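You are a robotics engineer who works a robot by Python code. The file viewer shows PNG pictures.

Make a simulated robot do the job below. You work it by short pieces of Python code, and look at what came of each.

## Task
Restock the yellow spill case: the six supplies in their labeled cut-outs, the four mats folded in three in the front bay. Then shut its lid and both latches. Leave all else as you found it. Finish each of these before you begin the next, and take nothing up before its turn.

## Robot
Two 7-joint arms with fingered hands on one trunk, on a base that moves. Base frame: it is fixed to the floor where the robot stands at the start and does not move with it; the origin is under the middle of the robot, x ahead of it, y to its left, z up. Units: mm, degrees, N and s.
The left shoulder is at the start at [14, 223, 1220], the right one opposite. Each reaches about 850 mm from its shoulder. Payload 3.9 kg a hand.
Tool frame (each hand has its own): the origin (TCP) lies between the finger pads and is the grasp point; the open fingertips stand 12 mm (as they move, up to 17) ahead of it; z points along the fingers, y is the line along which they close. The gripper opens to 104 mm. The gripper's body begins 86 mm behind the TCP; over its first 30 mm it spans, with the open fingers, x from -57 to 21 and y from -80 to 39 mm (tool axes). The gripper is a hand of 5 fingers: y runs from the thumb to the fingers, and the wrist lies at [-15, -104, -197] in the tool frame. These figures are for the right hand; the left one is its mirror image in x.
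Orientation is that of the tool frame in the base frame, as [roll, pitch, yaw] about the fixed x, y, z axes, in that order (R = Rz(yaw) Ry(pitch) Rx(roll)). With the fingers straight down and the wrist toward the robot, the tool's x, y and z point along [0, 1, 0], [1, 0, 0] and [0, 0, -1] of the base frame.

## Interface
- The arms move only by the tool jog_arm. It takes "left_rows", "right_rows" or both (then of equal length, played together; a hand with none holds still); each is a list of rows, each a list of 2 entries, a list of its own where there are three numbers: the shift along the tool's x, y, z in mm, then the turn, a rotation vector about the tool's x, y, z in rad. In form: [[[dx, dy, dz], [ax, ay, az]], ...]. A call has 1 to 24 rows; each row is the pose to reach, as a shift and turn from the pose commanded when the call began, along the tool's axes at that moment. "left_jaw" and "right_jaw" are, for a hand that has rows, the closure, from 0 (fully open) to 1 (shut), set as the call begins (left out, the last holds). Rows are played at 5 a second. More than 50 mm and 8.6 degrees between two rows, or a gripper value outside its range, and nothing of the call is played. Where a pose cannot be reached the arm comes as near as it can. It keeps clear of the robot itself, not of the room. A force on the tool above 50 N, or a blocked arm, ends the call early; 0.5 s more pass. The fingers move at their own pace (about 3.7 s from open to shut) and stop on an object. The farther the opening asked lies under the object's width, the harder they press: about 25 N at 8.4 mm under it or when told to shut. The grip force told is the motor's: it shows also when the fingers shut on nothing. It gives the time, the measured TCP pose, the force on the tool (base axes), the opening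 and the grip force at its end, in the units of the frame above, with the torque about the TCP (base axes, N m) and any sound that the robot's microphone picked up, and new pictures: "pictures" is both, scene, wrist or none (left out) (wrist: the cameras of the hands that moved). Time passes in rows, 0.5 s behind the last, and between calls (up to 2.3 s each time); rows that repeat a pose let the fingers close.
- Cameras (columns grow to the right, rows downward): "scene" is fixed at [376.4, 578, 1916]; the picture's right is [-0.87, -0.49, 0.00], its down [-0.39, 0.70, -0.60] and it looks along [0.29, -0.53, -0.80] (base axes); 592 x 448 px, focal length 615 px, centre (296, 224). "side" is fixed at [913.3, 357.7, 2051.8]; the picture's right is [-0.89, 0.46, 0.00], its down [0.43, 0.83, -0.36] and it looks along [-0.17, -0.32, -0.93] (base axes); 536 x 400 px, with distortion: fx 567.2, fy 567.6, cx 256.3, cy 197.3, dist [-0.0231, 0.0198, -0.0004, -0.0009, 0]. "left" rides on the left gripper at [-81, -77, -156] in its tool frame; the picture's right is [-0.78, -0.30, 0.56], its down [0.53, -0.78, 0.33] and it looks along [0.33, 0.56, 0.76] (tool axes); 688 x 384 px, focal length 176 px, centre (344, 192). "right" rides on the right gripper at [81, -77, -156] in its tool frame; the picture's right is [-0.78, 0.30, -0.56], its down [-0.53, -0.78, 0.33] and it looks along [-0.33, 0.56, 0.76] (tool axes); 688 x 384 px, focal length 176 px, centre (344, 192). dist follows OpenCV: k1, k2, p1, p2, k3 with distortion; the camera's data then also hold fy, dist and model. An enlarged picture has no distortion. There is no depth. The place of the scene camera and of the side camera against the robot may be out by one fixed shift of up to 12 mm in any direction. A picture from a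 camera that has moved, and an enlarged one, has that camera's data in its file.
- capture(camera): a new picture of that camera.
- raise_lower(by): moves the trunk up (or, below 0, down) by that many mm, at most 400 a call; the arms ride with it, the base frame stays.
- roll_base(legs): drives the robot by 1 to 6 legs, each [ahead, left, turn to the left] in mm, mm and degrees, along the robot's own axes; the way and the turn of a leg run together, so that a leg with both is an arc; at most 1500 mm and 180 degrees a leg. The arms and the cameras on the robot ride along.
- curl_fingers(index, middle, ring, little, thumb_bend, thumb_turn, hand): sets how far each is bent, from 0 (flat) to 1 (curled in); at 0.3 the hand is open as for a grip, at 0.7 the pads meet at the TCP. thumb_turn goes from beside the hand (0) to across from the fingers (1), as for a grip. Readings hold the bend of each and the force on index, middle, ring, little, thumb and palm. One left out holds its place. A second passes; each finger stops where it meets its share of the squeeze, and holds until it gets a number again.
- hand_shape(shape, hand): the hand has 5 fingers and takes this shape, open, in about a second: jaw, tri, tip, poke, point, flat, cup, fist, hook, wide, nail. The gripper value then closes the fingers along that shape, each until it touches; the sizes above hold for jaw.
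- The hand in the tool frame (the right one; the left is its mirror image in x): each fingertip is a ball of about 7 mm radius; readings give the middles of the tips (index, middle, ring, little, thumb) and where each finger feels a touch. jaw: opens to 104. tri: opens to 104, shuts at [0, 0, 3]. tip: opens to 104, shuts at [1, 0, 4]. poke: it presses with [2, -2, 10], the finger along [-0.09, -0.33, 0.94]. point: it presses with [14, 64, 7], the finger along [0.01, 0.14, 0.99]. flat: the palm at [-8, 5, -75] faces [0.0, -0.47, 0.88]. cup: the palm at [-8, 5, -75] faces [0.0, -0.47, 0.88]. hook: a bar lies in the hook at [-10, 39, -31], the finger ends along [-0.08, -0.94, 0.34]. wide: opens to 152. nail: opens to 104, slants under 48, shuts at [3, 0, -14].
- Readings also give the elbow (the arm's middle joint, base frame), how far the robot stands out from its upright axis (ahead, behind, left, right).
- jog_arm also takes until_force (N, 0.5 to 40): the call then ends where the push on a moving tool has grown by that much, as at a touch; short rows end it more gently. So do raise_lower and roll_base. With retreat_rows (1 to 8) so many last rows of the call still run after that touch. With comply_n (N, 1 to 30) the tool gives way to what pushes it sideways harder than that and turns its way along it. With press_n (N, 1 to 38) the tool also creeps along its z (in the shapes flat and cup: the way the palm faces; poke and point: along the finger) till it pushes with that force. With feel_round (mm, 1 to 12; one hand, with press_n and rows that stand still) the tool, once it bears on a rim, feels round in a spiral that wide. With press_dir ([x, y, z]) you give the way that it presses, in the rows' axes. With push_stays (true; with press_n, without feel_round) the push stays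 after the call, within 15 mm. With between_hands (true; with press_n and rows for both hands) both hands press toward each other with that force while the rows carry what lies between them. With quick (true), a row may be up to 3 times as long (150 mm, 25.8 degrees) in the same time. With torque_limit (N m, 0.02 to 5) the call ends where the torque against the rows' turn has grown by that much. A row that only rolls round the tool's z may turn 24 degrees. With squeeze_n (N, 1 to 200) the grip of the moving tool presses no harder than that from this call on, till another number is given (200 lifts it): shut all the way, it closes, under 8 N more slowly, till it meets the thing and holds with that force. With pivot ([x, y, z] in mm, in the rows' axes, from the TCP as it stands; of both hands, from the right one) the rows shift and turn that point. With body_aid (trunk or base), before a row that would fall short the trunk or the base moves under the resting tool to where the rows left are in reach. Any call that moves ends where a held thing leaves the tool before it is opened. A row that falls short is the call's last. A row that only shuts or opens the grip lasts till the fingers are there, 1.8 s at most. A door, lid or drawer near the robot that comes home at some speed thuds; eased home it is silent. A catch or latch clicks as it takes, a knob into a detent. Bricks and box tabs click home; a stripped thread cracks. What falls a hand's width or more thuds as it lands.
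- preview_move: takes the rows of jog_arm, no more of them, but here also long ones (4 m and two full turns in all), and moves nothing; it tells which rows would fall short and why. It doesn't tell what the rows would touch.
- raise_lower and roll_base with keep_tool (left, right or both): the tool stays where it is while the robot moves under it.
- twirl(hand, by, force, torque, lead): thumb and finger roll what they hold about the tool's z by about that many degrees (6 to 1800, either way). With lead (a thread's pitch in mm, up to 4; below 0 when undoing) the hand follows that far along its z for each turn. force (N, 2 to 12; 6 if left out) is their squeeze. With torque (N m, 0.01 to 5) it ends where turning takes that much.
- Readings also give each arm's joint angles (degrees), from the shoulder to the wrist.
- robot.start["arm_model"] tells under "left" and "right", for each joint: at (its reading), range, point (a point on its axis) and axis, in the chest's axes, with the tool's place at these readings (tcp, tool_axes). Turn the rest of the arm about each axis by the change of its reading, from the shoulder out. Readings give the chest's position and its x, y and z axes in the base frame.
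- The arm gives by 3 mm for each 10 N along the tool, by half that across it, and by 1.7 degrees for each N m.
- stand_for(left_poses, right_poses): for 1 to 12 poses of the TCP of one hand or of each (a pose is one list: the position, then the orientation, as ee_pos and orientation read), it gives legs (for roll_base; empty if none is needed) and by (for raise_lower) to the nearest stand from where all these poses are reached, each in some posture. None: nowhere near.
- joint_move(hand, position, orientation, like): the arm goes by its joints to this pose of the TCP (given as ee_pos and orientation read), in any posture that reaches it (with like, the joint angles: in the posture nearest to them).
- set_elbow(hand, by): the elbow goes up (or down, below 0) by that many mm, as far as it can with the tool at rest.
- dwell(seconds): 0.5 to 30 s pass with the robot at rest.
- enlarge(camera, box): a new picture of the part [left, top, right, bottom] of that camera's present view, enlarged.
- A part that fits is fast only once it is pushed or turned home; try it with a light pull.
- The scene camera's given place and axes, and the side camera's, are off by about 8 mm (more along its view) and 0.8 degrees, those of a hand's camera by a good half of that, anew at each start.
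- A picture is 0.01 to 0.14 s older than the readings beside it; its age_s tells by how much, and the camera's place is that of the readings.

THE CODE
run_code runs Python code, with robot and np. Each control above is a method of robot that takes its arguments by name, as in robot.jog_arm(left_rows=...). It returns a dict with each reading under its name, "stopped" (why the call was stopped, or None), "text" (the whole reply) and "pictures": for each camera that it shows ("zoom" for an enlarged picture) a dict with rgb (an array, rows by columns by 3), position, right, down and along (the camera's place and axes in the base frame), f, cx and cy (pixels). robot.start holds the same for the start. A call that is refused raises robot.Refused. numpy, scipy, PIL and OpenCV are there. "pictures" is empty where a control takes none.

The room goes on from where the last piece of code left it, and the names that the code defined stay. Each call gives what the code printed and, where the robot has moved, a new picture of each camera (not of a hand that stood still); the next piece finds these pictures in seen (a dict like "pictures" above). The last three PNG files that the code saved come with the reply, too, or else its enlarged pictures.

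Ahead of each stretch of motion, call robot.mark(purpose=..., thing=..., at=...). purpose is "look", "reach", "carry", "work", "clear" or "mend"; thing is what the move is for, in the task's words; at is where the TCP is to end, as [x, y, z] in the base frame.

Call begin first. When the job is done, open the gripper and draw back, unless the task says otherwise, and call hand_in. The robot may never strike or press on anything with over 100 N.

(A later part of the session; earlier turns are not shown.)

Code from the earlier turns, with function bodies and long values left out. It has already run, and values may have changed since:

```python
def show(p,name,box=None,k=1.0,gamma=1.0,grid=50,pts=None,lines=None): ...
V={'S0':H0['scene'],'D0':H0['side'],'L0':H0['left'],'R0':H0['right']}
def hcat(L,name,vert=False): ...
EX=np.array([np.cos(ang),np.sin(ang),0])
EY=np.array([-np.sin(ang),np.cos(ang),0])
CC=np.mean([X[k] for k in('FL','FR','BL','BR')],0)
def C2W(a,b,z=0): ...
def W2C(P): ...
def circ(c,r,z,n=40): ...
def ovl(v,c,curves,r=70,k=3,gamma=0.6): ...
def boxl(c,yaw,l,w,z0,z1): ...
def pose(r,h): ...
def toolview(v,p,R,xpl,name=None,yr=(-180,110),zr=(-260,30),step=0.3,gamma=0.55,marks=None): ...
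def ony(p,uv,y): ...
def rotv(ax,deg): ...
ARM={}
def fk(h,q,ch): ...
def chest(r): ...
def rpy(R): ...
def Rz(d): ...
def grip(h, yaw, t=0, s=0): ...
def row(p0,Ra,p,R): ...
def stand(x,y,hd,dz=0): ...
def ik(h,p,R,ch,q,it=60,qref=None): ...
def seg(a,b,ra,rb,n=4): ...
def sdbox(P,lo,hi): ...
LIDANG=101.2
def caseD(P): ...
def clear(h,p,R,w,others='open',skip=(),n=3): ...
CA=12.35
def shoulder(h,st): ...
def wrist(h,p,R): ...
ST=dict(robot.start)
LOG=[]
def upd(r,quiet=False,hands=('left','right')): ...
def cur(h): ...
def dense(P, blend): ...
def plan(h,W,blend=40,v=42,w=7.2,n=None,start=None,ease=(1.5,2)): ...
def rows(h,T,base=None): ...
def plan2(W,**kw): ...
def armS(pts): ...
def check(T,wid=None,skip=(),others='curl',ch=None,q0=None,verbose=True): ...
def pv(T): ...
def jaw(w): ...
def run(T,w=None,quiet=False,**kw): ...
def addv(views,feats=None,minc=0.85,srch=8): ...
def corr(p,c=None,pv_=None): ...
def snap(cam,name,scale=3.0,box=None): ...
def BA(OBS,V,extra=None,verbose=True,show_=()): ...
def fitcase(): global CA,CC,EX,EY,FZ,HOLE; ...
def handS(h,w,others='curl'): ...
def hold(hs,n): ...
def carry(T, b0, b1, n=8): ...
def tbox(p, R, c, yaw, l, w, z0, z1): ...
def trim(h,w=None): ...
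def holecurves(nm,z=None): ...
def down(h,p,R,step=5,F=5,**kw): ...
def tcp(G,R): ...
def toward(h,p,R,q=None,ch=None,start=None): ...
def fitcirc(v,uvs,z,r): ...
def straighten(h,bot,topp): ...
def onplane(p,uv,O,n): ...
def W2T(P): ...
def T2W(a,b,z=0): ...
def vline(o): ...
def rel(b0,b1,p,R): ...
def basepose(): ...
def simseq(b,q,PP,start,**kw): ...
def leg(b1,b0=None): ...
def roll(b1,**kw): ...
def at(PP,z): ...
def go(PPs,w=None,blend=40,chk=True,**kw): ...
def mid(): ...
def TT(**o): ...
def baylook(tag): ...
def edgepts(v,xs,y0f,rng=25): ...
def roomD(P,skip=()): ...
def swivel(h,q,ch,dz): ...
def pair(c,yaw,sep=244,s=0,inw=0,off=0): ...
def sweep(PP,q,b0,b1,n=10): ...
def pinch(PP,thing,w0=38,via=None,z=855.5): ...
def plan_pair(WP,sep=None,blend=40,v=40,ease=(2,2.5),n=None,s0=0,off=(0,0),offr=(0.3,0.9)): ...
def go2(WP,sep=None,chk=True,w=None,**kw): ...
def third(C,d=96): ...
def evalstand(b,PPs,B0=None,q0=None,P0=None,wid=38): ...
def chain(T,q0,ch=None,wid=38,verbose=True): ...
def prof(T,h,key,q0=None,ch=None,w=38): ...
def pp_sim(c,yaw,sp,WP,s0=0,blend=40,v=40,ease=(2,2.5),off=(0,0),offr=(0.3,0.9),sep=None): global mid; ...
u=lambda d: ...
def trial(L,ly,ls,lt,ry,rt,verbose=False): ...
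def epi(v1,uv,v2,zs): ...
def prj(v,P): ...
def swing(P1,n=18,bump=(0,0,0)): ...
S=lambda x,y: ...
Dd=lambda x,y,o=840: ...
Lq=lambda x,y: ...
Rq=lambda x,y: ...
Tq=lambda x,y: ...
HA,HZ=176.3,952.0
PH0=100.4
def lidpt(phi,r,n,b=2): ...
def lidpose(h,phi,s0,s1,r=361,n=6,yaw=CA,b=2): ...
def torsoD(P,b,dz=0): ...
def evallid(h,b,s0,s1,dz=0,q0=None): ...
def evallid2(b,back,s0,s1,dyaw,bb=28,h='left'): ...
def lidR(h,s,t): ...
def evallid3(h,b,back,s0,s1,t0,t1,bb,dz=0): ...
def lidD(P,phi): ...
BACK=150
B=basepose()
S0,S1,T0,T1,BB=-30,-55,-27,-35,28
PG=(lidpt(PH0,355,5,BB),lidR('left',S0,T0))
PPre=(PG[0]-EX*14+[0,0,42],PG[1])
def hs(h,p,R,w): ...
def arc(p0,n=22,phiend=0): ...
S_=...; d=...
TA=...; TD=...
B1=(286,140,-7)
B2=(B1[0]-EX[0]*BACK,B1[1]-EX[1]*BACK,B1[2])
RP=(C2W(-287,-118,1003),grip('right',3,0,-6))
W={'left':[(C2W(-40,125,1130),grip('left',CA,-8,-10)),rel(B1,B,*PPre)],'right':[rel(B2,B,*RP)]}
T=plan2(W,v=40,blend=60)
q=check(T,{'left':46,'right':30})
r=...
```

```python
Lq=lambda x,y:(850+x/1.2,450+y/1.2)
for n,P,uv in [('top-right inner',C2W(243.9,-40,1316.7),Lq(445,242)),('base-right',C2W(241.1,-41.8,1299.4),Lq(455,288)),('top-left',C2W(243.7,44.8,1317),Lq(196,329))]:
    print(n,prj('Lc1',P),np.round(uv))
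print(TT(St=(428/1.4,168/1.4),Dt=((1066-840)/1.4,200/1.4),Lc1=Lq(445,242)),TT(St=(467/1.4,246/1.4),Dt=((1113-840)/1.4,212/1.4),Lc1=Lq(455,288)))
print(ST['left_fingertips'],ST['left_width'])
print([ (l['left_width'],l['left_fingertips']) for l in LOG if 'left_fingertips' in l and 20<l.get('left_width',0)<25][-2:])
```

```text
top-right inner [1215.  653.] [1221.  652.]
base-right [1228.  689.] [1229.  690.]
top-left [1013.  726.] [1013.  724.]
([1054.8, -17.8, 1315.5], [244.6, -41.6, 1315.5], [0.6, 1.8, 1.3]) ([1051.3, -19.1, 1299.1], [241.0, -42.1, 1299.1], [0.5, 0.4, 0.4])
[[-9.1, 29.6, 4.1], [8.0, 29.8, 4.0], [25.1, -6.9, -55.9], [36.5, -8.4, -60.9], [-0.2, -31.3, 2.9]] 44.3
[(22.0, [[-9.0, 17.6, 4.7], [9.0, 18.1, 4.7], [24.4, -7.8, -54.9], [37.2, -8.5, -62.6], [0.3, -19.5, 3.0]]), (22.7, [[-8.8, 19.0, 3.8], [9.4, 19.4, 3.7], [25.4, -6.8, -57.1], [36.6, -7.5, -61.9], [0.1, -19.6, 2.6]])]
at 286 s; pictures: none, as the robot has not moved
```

```python
TD={'left':plan('left',[(PG[0]+[0,0,14]-EX*1,PG[1]),PG],v=13,blend=8,ease=(1.5,2))};pv(TD)
r=run(TD)
if not r['stopped']:
    r=run({'left':[PG]*4},{'left':25})
print(W2C(cur('left')[0]),W2C(PG[0]),ST['left_fingertips'])
snap('left','Lc2');snap('side','Dc2',6.0,[0,180,120,290])
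hcat([show(V['Lc2'],None,[850,450,1350,900],1.6,gamma=0.65),show(V['Dc2'],None,gamma=0.65)],'a')
```

```text
preview: ['every row is in reach']
t 287.6 stopped: None
  left [1041.6, 50.6, 1299.6] [147.0, 23.0, 87.6] F [-0.9, -0.3, -1.0] w 44.3 g 0.0 ff [0.1, 0.1, 0.0, 0.1, 0.0, 0.0] q [108.5, 3.3, -89.8, 43.3, 51.1, -49.1, 76.5] el [638.0, 323.0, 1320.0]
   * left joints allow a turn about the tool's z of : [30.0, -20.0]
t 288.8 stopped: None
  left [1040.2, 49.9, 1300.5] [147.0, 23.0, 88.1] F [-0.7, -0.4, -1.2] w 24.5 g 0.2 ff [0.0, 0.0, 0.1, 0.0, 0.0, 0.0] q [108.7, 3.1, -89.9, 43.4, 50.7, -49.7, 77.1] el [637.0, 322.0, 1321.0]
   * left joints allow a turn about the tool's z of : [30.0, -20.0]
[ 244.6   27.7 1300.5] [ 245.3   28.  1300.3] [[-9.4, 19.3, 4.5], [9.0, 18.8, 4.7], [25.1, -6.3, -55.0], [36.5, -8.4, -60.9], [0.0, -20.2, 3.4]]
at 289 s; pictures: scene, left, side, a.png
```

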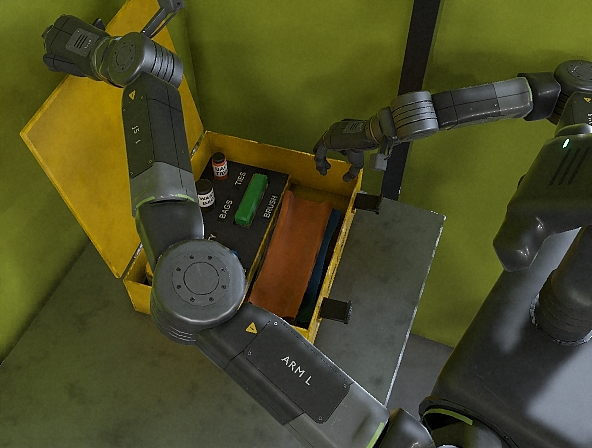

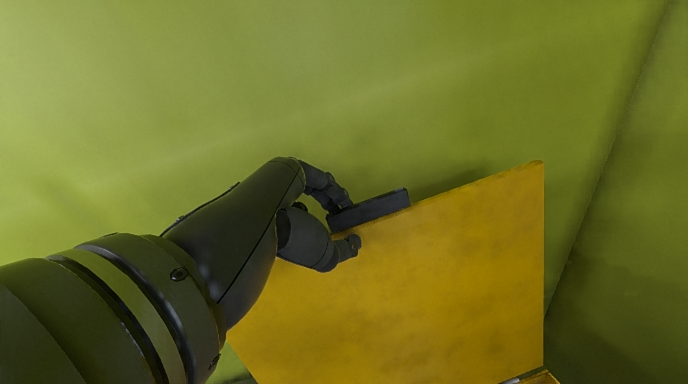

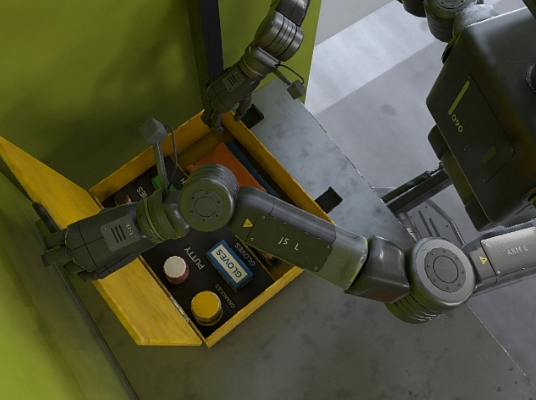

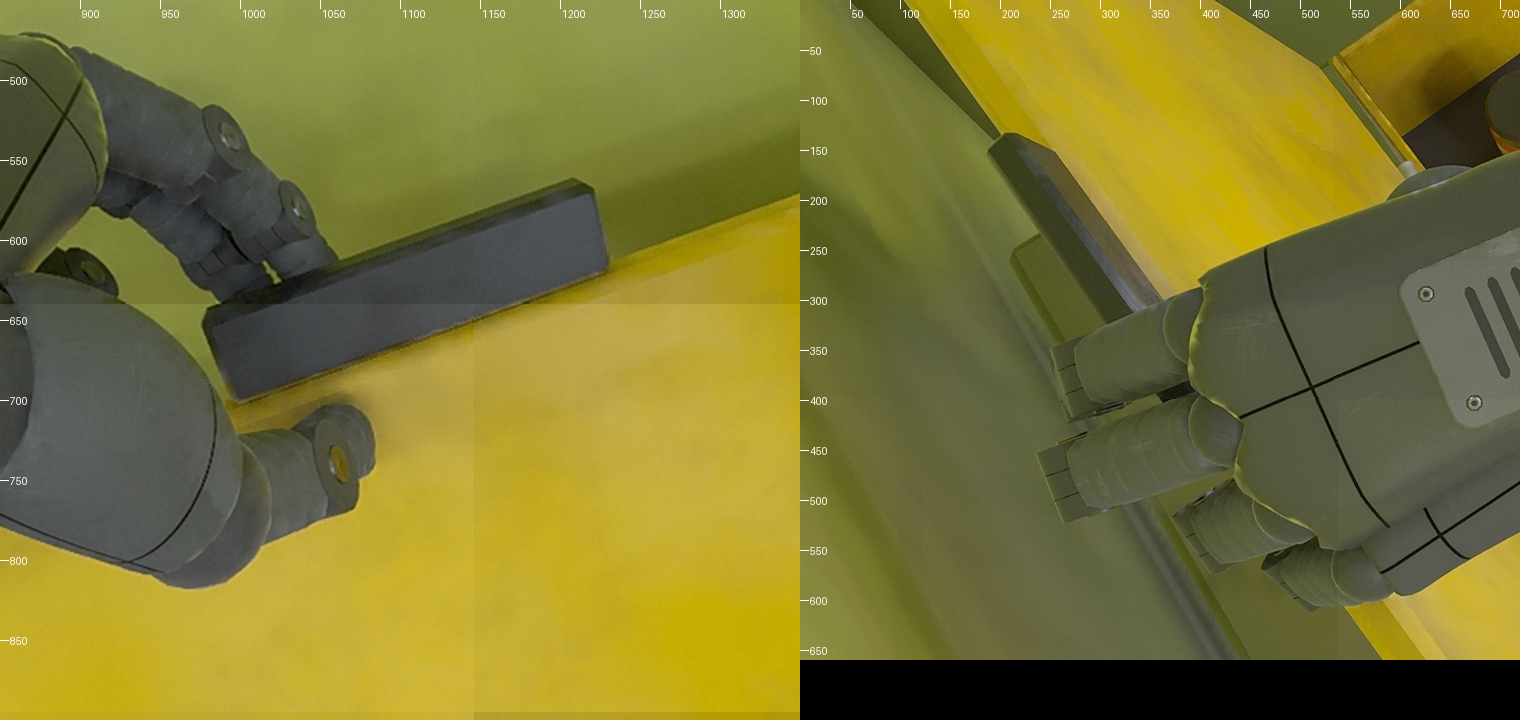

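```python
robot.mark(purpose='work',thing='lid of the spill case',at=lidpt(0,357.5,10.5,BB).tolist())
B=basepose();B2=(B[0]-EX[0]*BACK,B[1]-EX[1]*BACK,B[2])
r=roll(B2,until_force=10)
print(W2C(cur('left')[0]),W2C(cur('right')[0]),ST['left_fingertips'])
snap('left','Lc3');snap('side','Dc3',4.0,[40,110,240,330])
hcat([show(V['Lc3'],None,[850,450,1350,900],1.6,gamma=0.65),show(V['Dc3'],None,gamma=0.65)],'a')
```

```text
t 294.9 stopped: None
  left [890.4, 17.0, 1300.0] [147.0, 23.4, 87.9] F [-1.6, -0.1, -1.3] w 23.8 g 0.0 ff [0.0, 0.0, 0.1, 0.1, 0.2, 0.0] q [108.6, 3.3, -89.8, 43.7, 50.5, -49.6, 77.6] el [488.0, 291.0, 1320.0]
  right [549.6, -204.2, 1002.7] [174.0, 0.3, 92.7] F [-0.2, 0.5, 0.1] w 28.1 g 0.0 ff [0.1, 0.1, 0.0, 0.0, 0.0, 0.0] q [66.9, 70.8, -68.9, 126.0, -129.3, 63.5, -129.4] el [202.0, -427.0, 1175.0]
base [137.3 109.3  -7.1] [790.0, 350.0, 290.0, 600.0]
[  91.3   27.1 1300. ] [-288.5 -117.4 1002.7] [[-9.1, 19.9, 4.1], [9.0, 18.8, 4.7], [25.1, -6.3, -55.0], [37.2, -8.0, -61.9], [-1.0, -20.5, 3.5]]
at 295 s; pictures: scene, right, left, side, a.png
```

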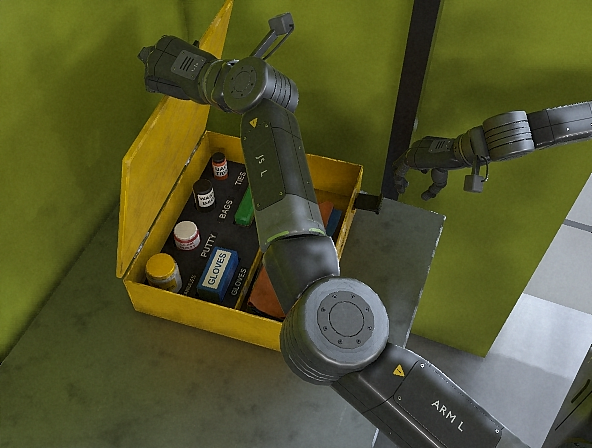

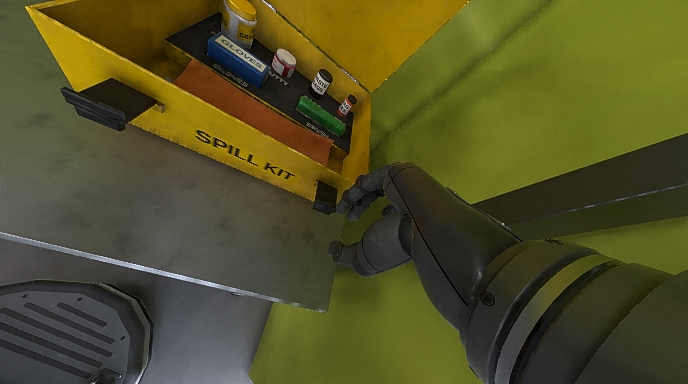

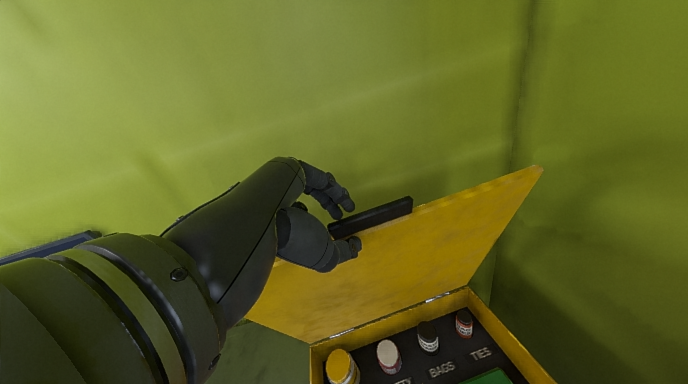

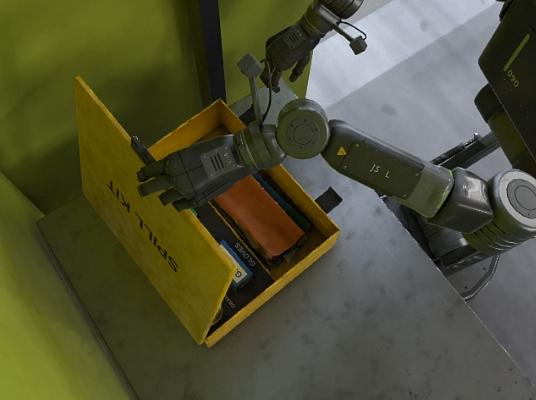

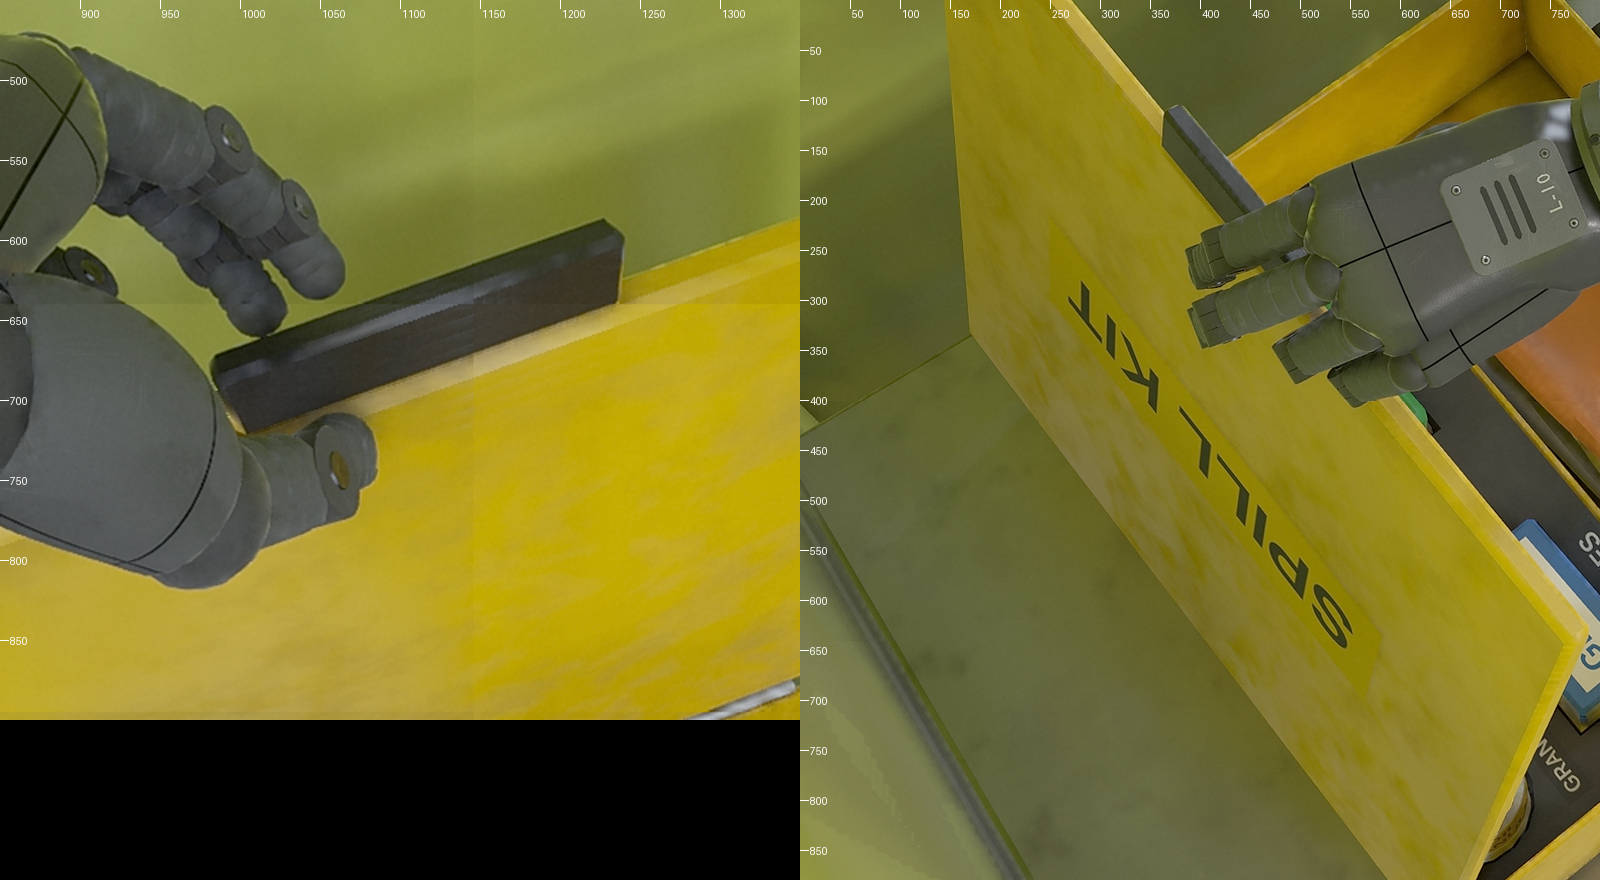

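```python
TA={'left':arc(cur('left')[0],n=23)}
check(TA,{'left':24});r=pv(TA)
if 'every row' in r['text']:
    r=run(TA)
    print(r['text'][:200])
    print(W2C(cur('left')[0]),ST['left_fingertips'])
    snap('left','Lc4');snap('right','Rc4');snap('side','Dc4',3.0,[130,80,370,310]);snap('scene','Sc4',3.0,[180,130,400,380])
    hcat([show(V['Lc4'],None,[750,350,1550,1000],1.1,gamma=0.65),show(V['Rc4'],None,[100,150,1150,750],0.9,gamma=0.65)],'a')
    hcat([show(V['Sc4'],None,gamma=0.7),show(V['Dc4'],None,gamma=0.7)],'b')
```

```text
left n 23 ikerr 0.2 q [  78.    2. -126.   96.  -22.  -99.  142.] elbow [ 493.  283. 1136.] [((7, 22), 'front'), ((28, 22), 'latchL'), ((82, 22), 'table'), ((90, 22), 'lw'), ((127, 22), 'latchR')]
arm-arm 14
preview: ['every row is in reach']
t 300.0 stopped: None
  left [623.6, -39.7, 962.1] [119.9, 19.1, 72.4] F [-1.7, -0.6, -2.2] w 23.8 g 0.1 ff [0.0, 0.0, 0.0, 0.0, 0.4, 0.0] q [68.0, 7.2, -113.6, 96.5, -33.2, -93.8, 130.5] el [477.0, 317.0, 1085.0]
   * left joints allow a turn about the tool's z of : [150.0, -110.0]
   * heard : thud
time: 300.0
left_ee_pos: [623.6, -39.7, 962.1]
left_orientation: [119.9, 19.1, 72.4]
left_contact_force: [-1.7, -0.6, -2.2]
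left_wrist_torque: [-0.11, -0.27, 0.2]
left_width: 23.8
left_grip_force: 0.1
[-181.5   27.8  962.1] [[-9.1, 19.9, 4.1], [9.0, 18.8, 4.7], [25.1, -6.3, -55.0], [37.2, -8.0, -61.9], [-1.0, -18.6, 2.9]]
at 300 s; pictures: scene, left, side, a.png, b.png
```

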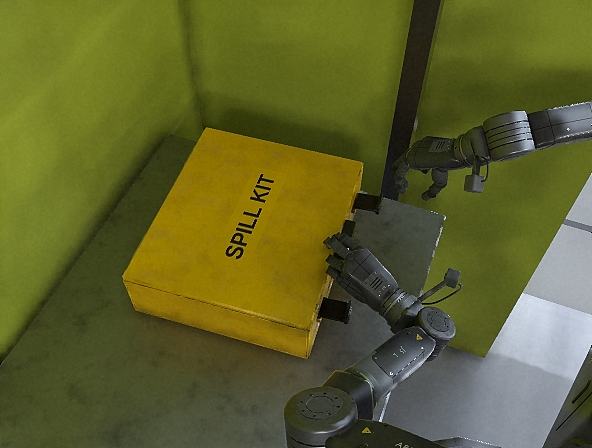

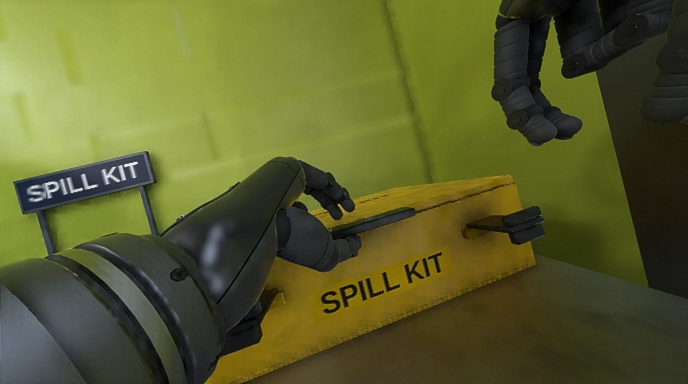

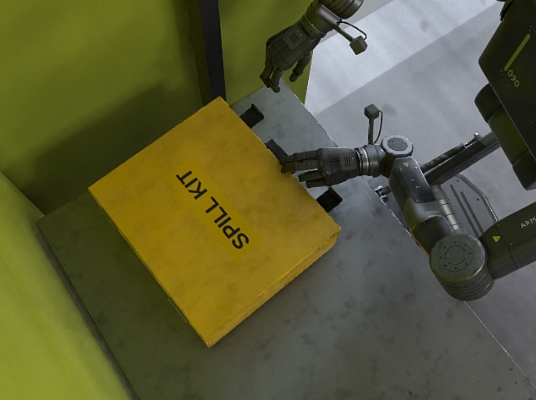

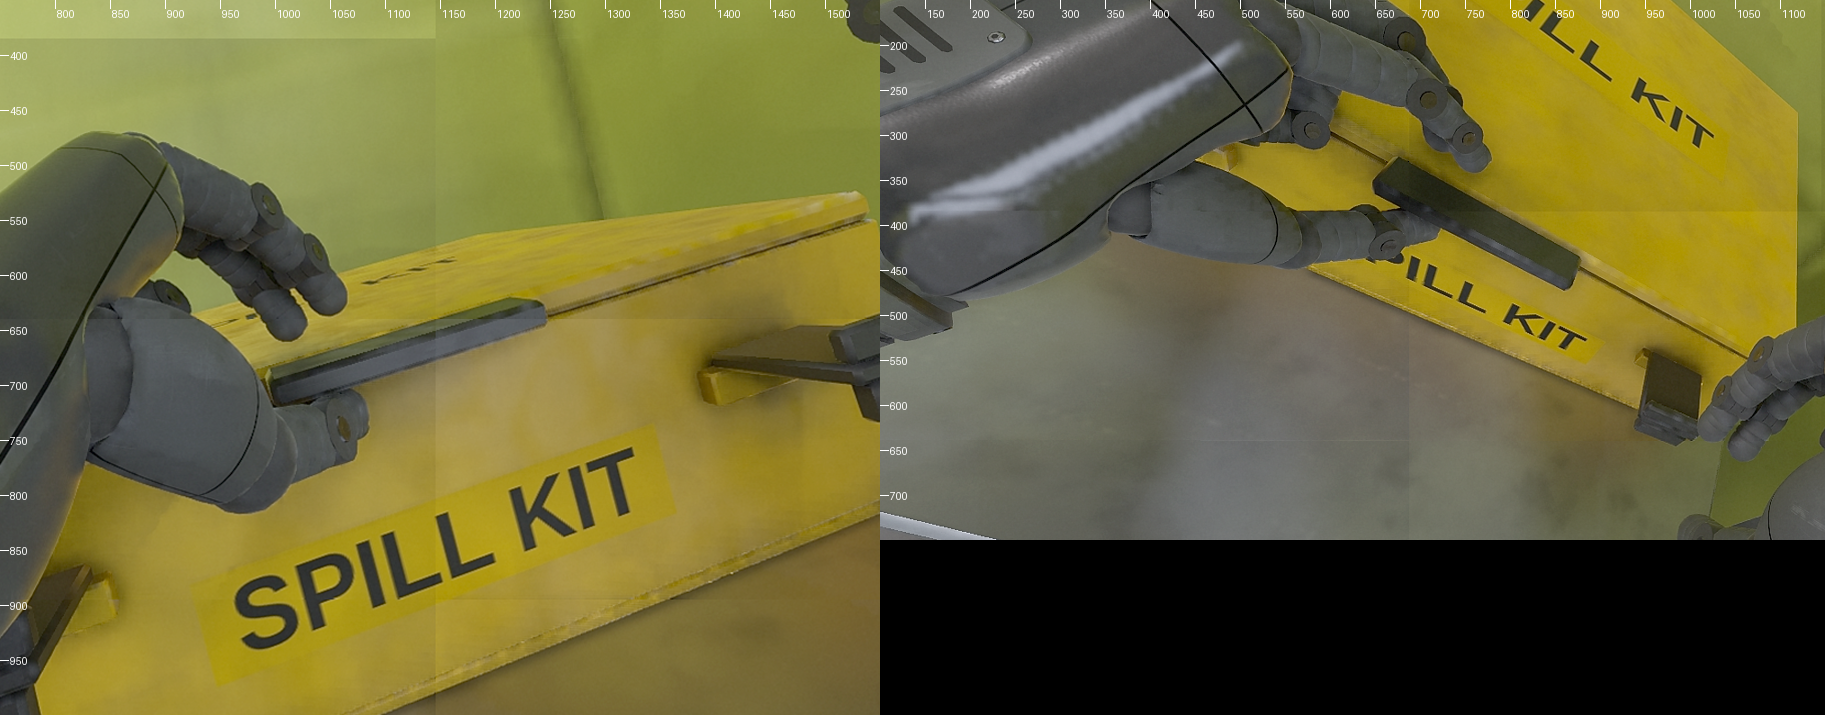

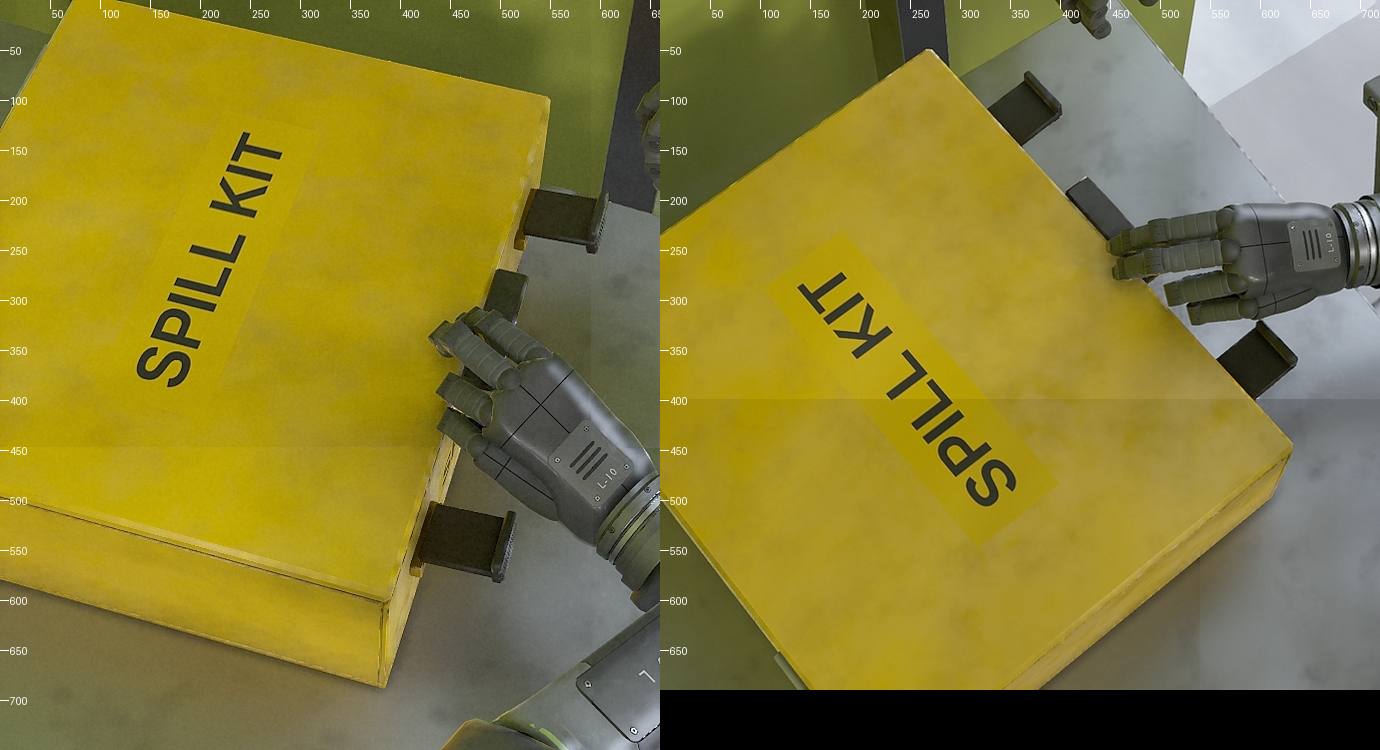

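```python
snap('left','Ll',9.0,[450,185,560,260]);snap('right','Rl',9.0,[300,175,350,222]);snap('right','Rl2',6.0,[50,65,180,140]);snap('scene','Sl',6.0,[305,285,365,335]);snap('scene','Sr',6.0,[340,180,395,225]);snap('side','Dl',6.0,[305,175,355,225]);snap('side','Dr',6.0,[230,95,280,140])
hcat([show(V['Ll'],None,None,1.0,gamma=0.6),show(V['Rl'],None,None,1.6,gamma=0.6)],'a')
hcat([show(V['Sr'],None,None,2,gamma=0.6),show(V['Dr'],None,None,2,gamma=0.6)],'b')
hcat([show(V['Sl'],None,None,2,gamma=0.6),show(V['Dl'],None,None,2,gamma=0.6)],'c')
```

```text
at 300 s; pictures: a.png, b.png, c.png
```

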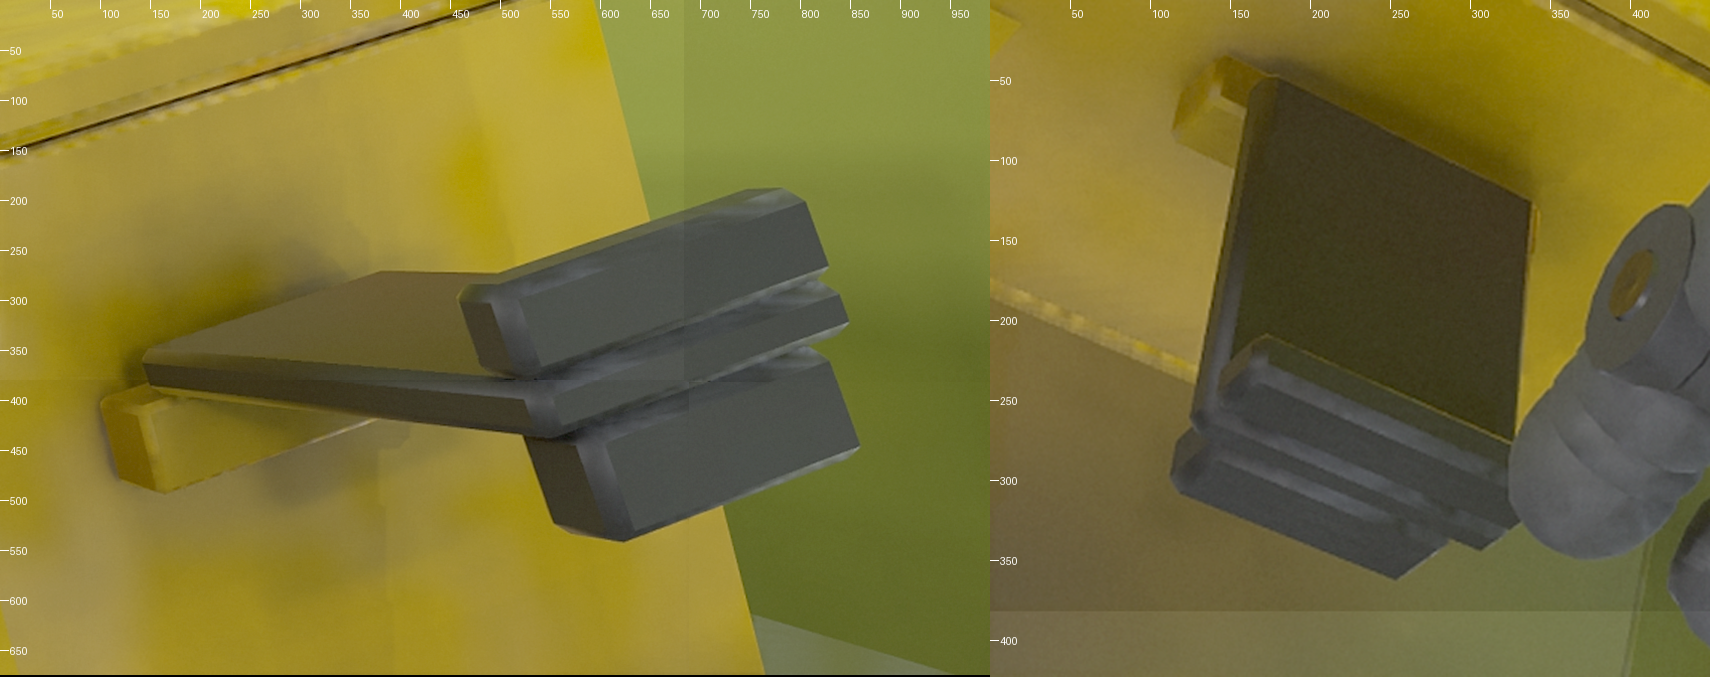

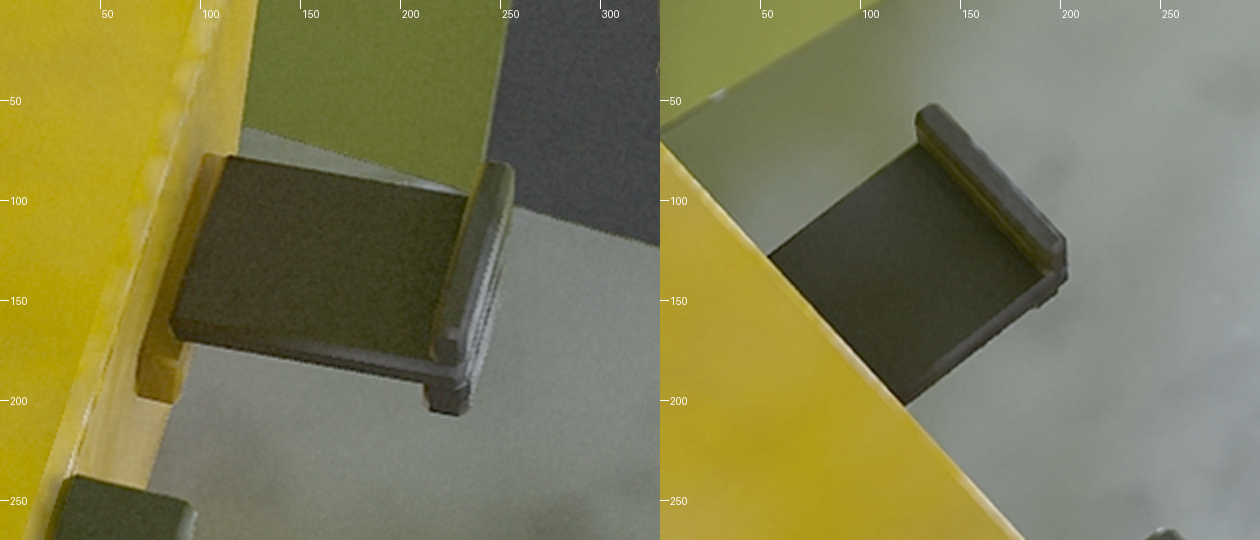

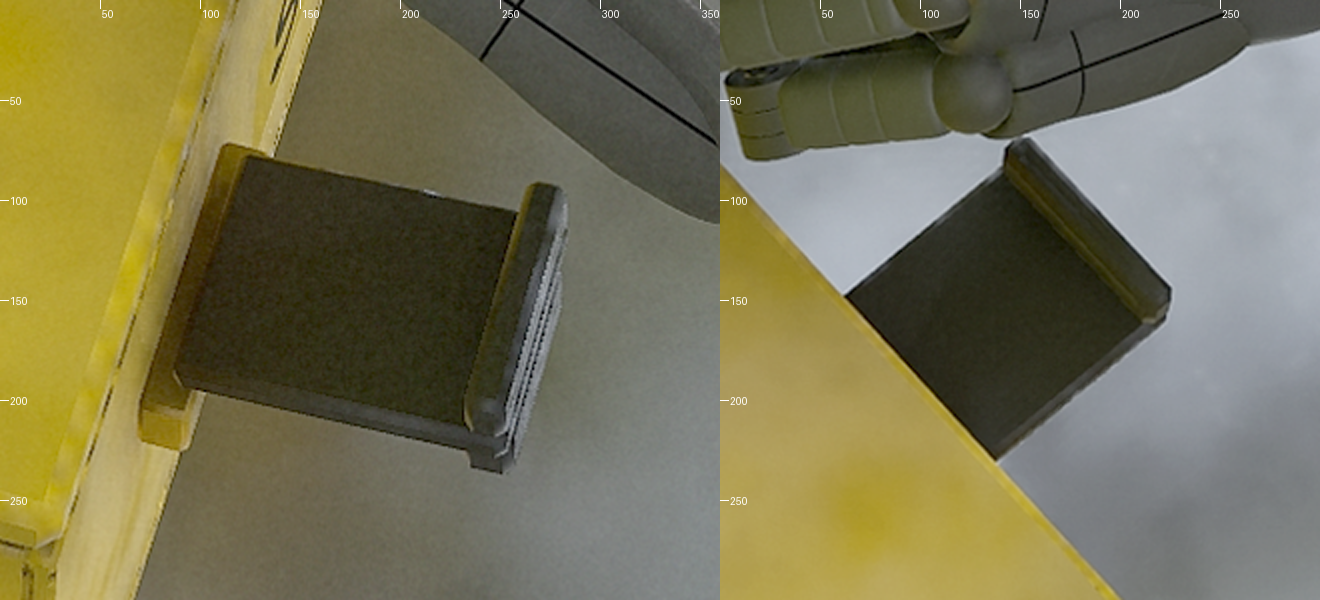

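```python
Rq=lambda x,y:((x-990)/1.6,y/1.6)
print('lip bottom outer L',TT(Ll=(624,538),Rl=Rq(1184,490),Sr=(464/2,412/2)))
print('lip bottom outer R',TT(Ll=(858,447),Rl=Rq(1396,578)))
print('lip bottom inner L',TT(Ll=(556,524),Sr=(430/2,410/2)))
print('hook top outer L',TT(Ll=(505,292),Rl=Rq(1247,380),Sr=(455/2,335/2)))
print('plate end L',TT(Ll=(545,415),Rl=Rq(1205,425),Sr=(460/2,378/2)))
print('plate root L top',TT(Ll=(150,352),Rl=Rq(1268,82),Sr=(174/2,320/2)))
print('plate root L bottom',TT(Ll=(152,386),Sr=(178/2,338/2)))
print('left latch lip bottom outer L', W2C(onplane(corr(V['Sl']),(505/2,470/2),C2W(-228,0,0),EX)) if True else 0)
print('left latch hook', TT(Sl=(490/2,405/2),Dl=((1163-720)/2,300/2)),TT(Sl=(548/2,190/2),Dl=((1022-720)/2,145/2)))
print('right latch hook', TT(Sr=(452/2,333/2),Dr=((1060-660)/2,245/2)),TT(Sr=(500/2,168/2),Dr=((930-660)/2,110/2)))
print('lid corner FL',TT(Sc4=(386,588),Dc4=(1288-660,443)),'FR',TT(Sc4=(545,98),Dc4=(928-660,53),Lc4=(750+852/1.1,350+195/1.1)))
print(robot.start['text'][:0], [k for k in robot.start if 'finger' in k])
```

```text
lip bottom outer L ([606.5, -190.8, 909.6], [-230.0, -116.3, 909.6], [0.7, 0.4, 0.4])
lip bottom outer R ([612.0, -219.0, 910.4], [-230.6, -145.0, 910.4], [0.0, 0.0])
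lip bottom inner L ([611.2, -187.7, 910.3], [-224.8, -114.3, 910.3], [0.3, 0.3])
hook top outer L ([607.2, -185.1, 935.9], [-228.1, -110.9, 935.9], [0.7, 1.2, 1.0])
plate end L ([606.5, -186.1, 923.6], [-229.0, -111.8, 923.6], [0.5, 0.3, 0.3])
plate root L top ([653.7, -175.3, 922.3], [-180.6, -111.1, 922.3], [0.4, 0.6, 0.4])
plate root L bottom ([652.9, -174.4, 918.7], [-181.2, -110.0, 918.7], [0.3, 0.3])
left latch lip bottom outer L [-228.   128.2  878.7]
left latch hook ([553.9, 69.1, 935.1], [-226.8, 148.8, 935.1], [0.1, 0.1]) ([561.9, 33.1, 936.7], [-226.5, 111.9, 936.7], [0.3, 0.3])
right latch hook ([608.5, -184.8, 936.7], [-226.8, -110.8, 936.7], [0.3, 0.3]) ([616.6, -222.0, 935.7], [-226.7, -149.0, 935.7], [0.2, 0.2])
lid corner FL ([597.6, 125.8, 962.1], [-172.1, 195.1, 962.1], [0.2, 0.2]) FR ([681.0, -256.6, 961.8], [-171.0, -196.3, 961.8], [0.4, 0.2, 0.1])
 ['left_finger forces', 'left_fingertips', 'right_finger forces', 'right_fingertips']
at 300 s; pictures: none, as the robot has not moved
```

```python
LA,LZ=-180.0,920.5
def latpt(th,r,n,b):
    a=np.radians(th);return C2W(LA-r*np.cos(a)+n*np.sin(a),b,LZ+r*np.sin(a)+n*np.cos(a))
def latD(P,th,b):
    Q=np.c_[(P-CC)@EX,(P-CC)@EY,P[:,2]];a=np.radians(th);q=Q[:,[0,2]]-[LA,LZ];q=np.c_[q@[-np.cos(a),np.sin(a)],Q[:,1]-b,q@[np.sin(a),np.cos(a)]]
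    return np.minimum(np.minimum(sdbox(q,(0,-20,-3),(50,20,3)),sdbox(q,(43,-17,-13.5),(50,17,0))),sdbox(q,(44,-20,0),(50,20,13)))
def thumbpose(h,pt,R,w): return pt-R@np.array([0,-(w/2+7.5),3.]),R
LIDANG=0
def latR(h,s,t,dy): return Rz(dy)@lidR(h,s,t)
def evallat(h,s,t,dy,w=84,ch=None):
    b=130 if h=='left' else -130;R=latR(h,s,t,dy);q=np.array(ST[h+'_joint angles'],float);ch=ch or chest(ST);rng=ARM[h]['rng'];mg=1e9;em=0;cl=1e9;lc=1e9
    pre=thumbpose(h,latpt(0,72,-24,b),R,w)
    for p,R_ in plan(h,[pre],n=10): q,e,pts=ik(h,p,R_,ch,q,it=25);em=max(em,e);mg=min(mg,np.minimum(q-rng[:,0],rng[:,1]-q).min())
    q0=q.round().tolist()
    for th in(3,25,45,70,90):
        p,_=thumbpose(h,latpt(th,45.5,-20.8,b),R,w);q,e,pts=ik(h,p,R,ch,q,it=25);em=max(em,e);mg=min(mg,np.minimum(q-rng[:,0],rng[:,1]-q).min())
        S=hs(h,p,R,w);lc=min(lc,(latD(S[3:,:3],th,b)-S[3:,3]).min());S=np.vstack([S,armS(pts)]);D=roomD(S[:,:3])
        cl=min(cl,min((D[k]-S[:,3]).min() for k in('table','wall','post','front')),(lidD(S[:,:3],0)-S[:,3]).min())
    return round(em,1),round(mg),round(cl),round(lc),q0,q.round().tolist()
for s,t,dy in [(-55,-35,0),(-55,-20,0),(-58,0,-20),(-55,-25,-10)]: print('left',s,t,dy,*evallat('left',s,t,dy))
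res=[]
for s in(-52,-60):
  for t in(-45,-30,-15,0,15,30,45):
    for dy in(-45,-30,-15,0,15,30):
        o=evallat('right',s,t,dy)
        if o[0]<2: res.append((o[1],s,t,dy,o))
for x in sorted(res,key=lambda x:-x[0])[:25]: print(x[1:4],*x[4])
```

```text
left -55 -35 0 0.1 11 8 1 [65.0, 19.0, -123.0, 113.0, -44.0, -104.0, 132.0] [75.0, 25.0, -117.0, 119.0, -35.0, -97.0, 130.0]
left -55 -20 0 0.2 2 9 4 [59.0, 13.0, -114.0, 111.0, -39.0, -113.0, 115.0] [68.0, 19.0, -107.0, 116.0, -31.0, -107.0, 112.0]
left -58 0 -20 0.0 2 14 4 [64.0, 11.0, -119.0, 111.0, -37.0, -113.0, 108.0] [73.0, 17.0, -112.0, 116.0, -29.0, -106.0, 105.0]
left -55 -25 -10 0.0 13 9 1 [67.0, 19.0, -123.0, 115.0, -40.0, -102.0, 127.0] [78.0, 25.0, -118.0, 120.0, -32.0, -94.0, 125.0]
(-60, -45, 0) 0.0 19 8 0 [65.0, 56.0, -111.0, 68.0, -131.0, -69.0, -129.0] [74.0, 55.0, -110.0, 70.0, -132.0, -61.0, -122.0]
(-60, -30, 15) 0.1 19 6 0 [75.0, 55.0, -124.0, 70.0, -129.0, -69.0, -135.0] [84.0, 53.0, -123.0, 71.0, -129.0, -63.0, -128.0]
(-60, -15, 30) 0.1 17 6 0 [79.0, 55.0, -128.0, 72.0, -131.0, -69.0, -141.0] [88.0, 53.0, -127.0, 72.0, -131.0, -63.0, -133.0]
(-52, -45, 0) 0.1 13 0 -1 [79.0, 54.0, -131.0, 71.0, -122.0, -67.0, -127.0] [88.0, 52.0, -130.0, 72.0, -122.0, -60.0, -120.0]
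(-52, -15, 15) 0.1 4 6 2 [41.0, 65.0, -69.0, 89.0, -154.0, -33.0, -132.0] [55.0, 63.0, -74.0, 88.0, -160.0, -26.0, -119.0]
(-52, -30, 15) 0.2 3 -1 -2 [86.0, 52.0, -140.0, 73.0, -123.0, -65.0, -134.0] [95.0, 50.0, -139.0, 73.0, -123.0, -60.0, -125.0]
(-52, -45, -45) 0.1 2 6 6 [-7.0, 28.0, -2.0, 104.0, -161.0, -3.0, -146.0] [5.0, 26.0, -3.0, 107.0, -161.0, 11.0, -145.0]
(-52, -45, -30) 0.1 2 4 5 [1.0, 46.0, -18.0, 96.0, -161.0, -17.0, -128.0] [14.0, 48.0, -22.0, 98.0, -159.0, -6.0, -125.0]
(-52, -45, -15) 0.1 2 4 2 [19.0, 57.0, -41.0, 85.0, -162.0, -34.0, -116.0] [34.0, 58.0, -49.0, 87.0, -162.0, -26.0, -109.0]
(-52, -30, -30) 0.1 2 5 5 [-5.0, 33.0, -6.0, 106.0, -161.0, 3.0, -148.0] [8.0, 33.0, -8.0, 108.0, -160.0, 16.0, -147.0]
(-52, -30, -15) 0.1 2 5 4 [5.0, 52.0, -23.0, 98.0, -162.0, -13.0, -131.0] [21.0, 54.0, -31.0, 99.0, -160.0, -4.0, -126.0]
(-52, -30, 0) 0.1 2 5 2 [28.0, 62.0, -53.0, 87.0, -160.0, -32.0, -122.0] [45.0, 61.0, -62.0, 87.0, -162.0, -25.0, -112.0]
(-52, -15, -15) 0.0 2 6 4 [-3.0, 38.0, -9.0, 108.0, -162.0, 6.0, -152.0] [11.0, 38.0, -13.0, 109.0, -159.0, 18.0, -151.0]
(-52, -15, 0) 0.1 2 6 4 [9.0, 56.0, -29.0, 100.0, -162.0, -12.0, -136.0] [28.0, 59.0, -40.0, 100.0, -160.0, -4.0, -130.0]
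(-52, -15, 30) 0.1 2 6 -1 [89.0, 53.0, -140.0, 76.0, -127.0, -63.0, -140.0] [98.0, 50.0, -140.0, 74.0, -128.0, -59.0, -130.0]
(-52, 0, 0) 0.0 2 8 4 [-1.0, 41.0, -12.0, 109.0, -162.0, 6.0, -159.0] [14.0, 42.0, -17.0, 109.0, -158.0, 17.0, -157.0]
(-52, 0, 15) 0.2 2 8 4 [12.0, 59.0, -33.0, 101.0, -162.0, -13.0, -143.0] [33.0, 61.0, -46.0, 101.0, -160.0, -5.0, -136.0]
(-52, 0, 30) 0.1 2 8 2 [44.0, 66.0, -72.0, 90.0, -157.0, -33.0, -139.0] [59.0, 64.0, -78.0, 89.0, -162.0, -28.0, -126.0]
(-52, 15, 15) 0.1 2 6 4 [-1.0, 43.0, -15.0, 109.0, -162.0, 3.0, -166.0] [14.0, 44.0, -20.0, 109.0, -158.0, 14.0, -164.0]
(-52, 15, 30) 0.1 2 6 4 [14.0, 60.0, -36.0, 101.0, -162.0, -16.0, -152.0] [34.0, 61.0, -48.0, 101.0, -161.0, -8.0, -144.0]
(-60, -45, -45) 0.1 2 18 7 [-7.0, 27.0, -3.0, 102.0, -162.0, -13.0, -151.0] [4.0, 25.0, -4.0, 105.0, -161.0, 1.0, -151.0]
(-60, -45, -30) 0.1 2 13 6 [0.0, 44.0, -17.0, 94.0, -162.0, -25.0, -135.0] [12.0, 45.0, -20.0, 97.0, -160.0, -14.0, -132.0]
(-60, -45, -15) 0.1 2 12 4 [16.0, 54.0, -37.0, 82.0, -162.0, -41.0, -122.0] [29.0, 55.0, -42.0, 85.0, -162.0, -32.0, -117.0]
(-60, -45, 15) 0.1 2 -25 -4 [73.0, 44.0, -131.0, 49.0, -128.0, -89.0, -118.0] [82.0, 42.0, -130.0, 49.0, -128.0, -84.0, -111.0]
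(-60, -30, -30) 0.1 2 15 7 [-6.0, 31.0, -5.0, 104.0, -162.0, -8.0, -153.0] [5.0, 30.0, -7.0, 106.0, -161.0, 5.0, -153.0]
at 300 s; pictures: none, as the robot has not moved
```

```python
WL=84
def latarc(h,R,ths,r=45.0,n=-20.8):
    b=130 if h=='left' else -130
    return [thumbpose(h,latpt(th,r,n,b),R,WL) for th in ths]
for s,t,dy in [(-60,-45,0),(-60,-35,8),(-58,-38,5)]:
    RR=latR('right',s,t,dy);pre=thumbpose('right',C2W(-246,-130,897),RR,WL)
    T={'right':plan('right',[(pre[0]-EX*25+[0,0,22],RR),pre],v=30,blend=25,ease=(1.5,2.5))}
    print(s,t,dy,W2C(pre[0]));q=check(T,{'right':WL,'left':24})
    Tall={'right':T['right']+[thumbpose('right',C2W(-225,-130,898),RR,WL)]+latarc('right',RR,[10,30,50,70,90])}
    r=robot.preview_move(right_rows=rows('right',Tall['right']));print(r['text'])
    for th in(3,25,45,70,90):
        S_=hs('right',*latarc('right',RR,[th])[0],WL);d=latD(S_[:,:3],th,-130)-S_[:,3];i=np.argmin(d[3:])+3;print('  ',th,d[:4].round(1),i,d[i].round(1),'lid',(lidD(S_[:,:3],0)-S_[:,3]).min().round(1))
```

```text
-60 -45 0 [-223.1 -132.1  940.9]
right n 14 ikerr 0.2 q [  71.   53. -121.   67. -124.  -72. -131.] elbow [ 283. -388. 1138.] [((9, 13), 'latchR'), ((13, 13), 'lid'), ((23, 13), 'front'), ((29, 13), 'rw'), ((33, 9), 'wall')]
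arm-arm 121
every row is in reach
right fingertips at the last pose, as now bent (base frame): [[667.0, -184.0, 1030.0], [680.0, -194.0, 1024.0], [651.0, -256.0, 1015.0], [656.0, -267.0, 1012.0], [651.0, -195.0, 989.0]]
   3 [-0.6 -4.6 -0.4 -0.4] 3 -0.4 lid 7.8
   25 [-0.7 -1.6  2.7  2.7] 3 2.7 lid 17.9
   45 [-0.7  0.9  5.8  5.8] 3 5.8 lid 25.8
   70 [-0.6  3.7  9.3  9.3] 3 9.3 lid 29.7
   90 [-0.4  5.5 11.7 11.7] 3 11.7 lid 17.4
-60 -35 8 [-223.4 -128.6  941.1]
right n 13 ikerr 0.2 q [  70.   56. -117.   71. -129.  -66. -134.] elbow [ 270. -396. 1140.] [((9, 12), 'latchR'), ((14, 12), 'lid'), ((24, 12), 'front'), ((32, 12), 'rw'), ((35, 9), 'wall')]
arm-arm 120
every row is in reach
right fingertips at the last pose, as now bent (base frame): [[665.0, -179.0, 1030.0], [679.0, -190.0, 1025.0], [649.0, -251.0, 1020.0], [654.0, -263.0, 1018.0], [651.0, -193.0, 989.0]]
   3 [-0.6 -5.  -0.1 -0.1] 3 -0.1 lid 9.3
   25 [-0.7 -1.9  3.   3. ] 3 3.0 lid 22.2
   45 [-0.7  0.7  6.   6. ] 3 6.0 lid 29.3
   70 [-0.6  3.7  9.7  9.7] 3 9.7 lid 31.5
   90 [-0.4  5.6 12.2 12.2] 3 12.2 lid 17.4
-58 -38 5 [-221.7 -129.7  940.2]
right n 13 ikerr 0.2 q [  73.   56. -121.   71. -126.  -66. -133.] elbow [ 275. -395. 1147.] [((9, 12), 'latchR'), ((11, 12), 'lid'), ((20, 12), 'front'), ((29, 12), 'rw'), ((34, 8), 'wall')]
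arm-arm 121
every row is in reach
right fingertips at the last pose, as now bent (base frame): [[668.0, -180.0, 1029.0], [681.0, -191.0, 1023.0], [651.0, -252.0, 1018.0], [656.0, -264.0, 1016.0], [652.0, -194.0, 988.0]]
   3 [-0.6 -5.2 -0.4 -0.4] 3 -0.4 lid 6.9
   25 [-0.7 -2.1  2.7  2.7] 3 2.7 lid 19.0
   45 [-0.7  0.6  5.8  5.8] 3 5.8 lid 27.1
   70 [-0.6  3.5  9.4  9.4] 3 9.4 lid 31.5
   90 [-0.5  5.5 12.  12. ] 3 12.0 lid 17.4
at 300 s; pictures: scene, side
```

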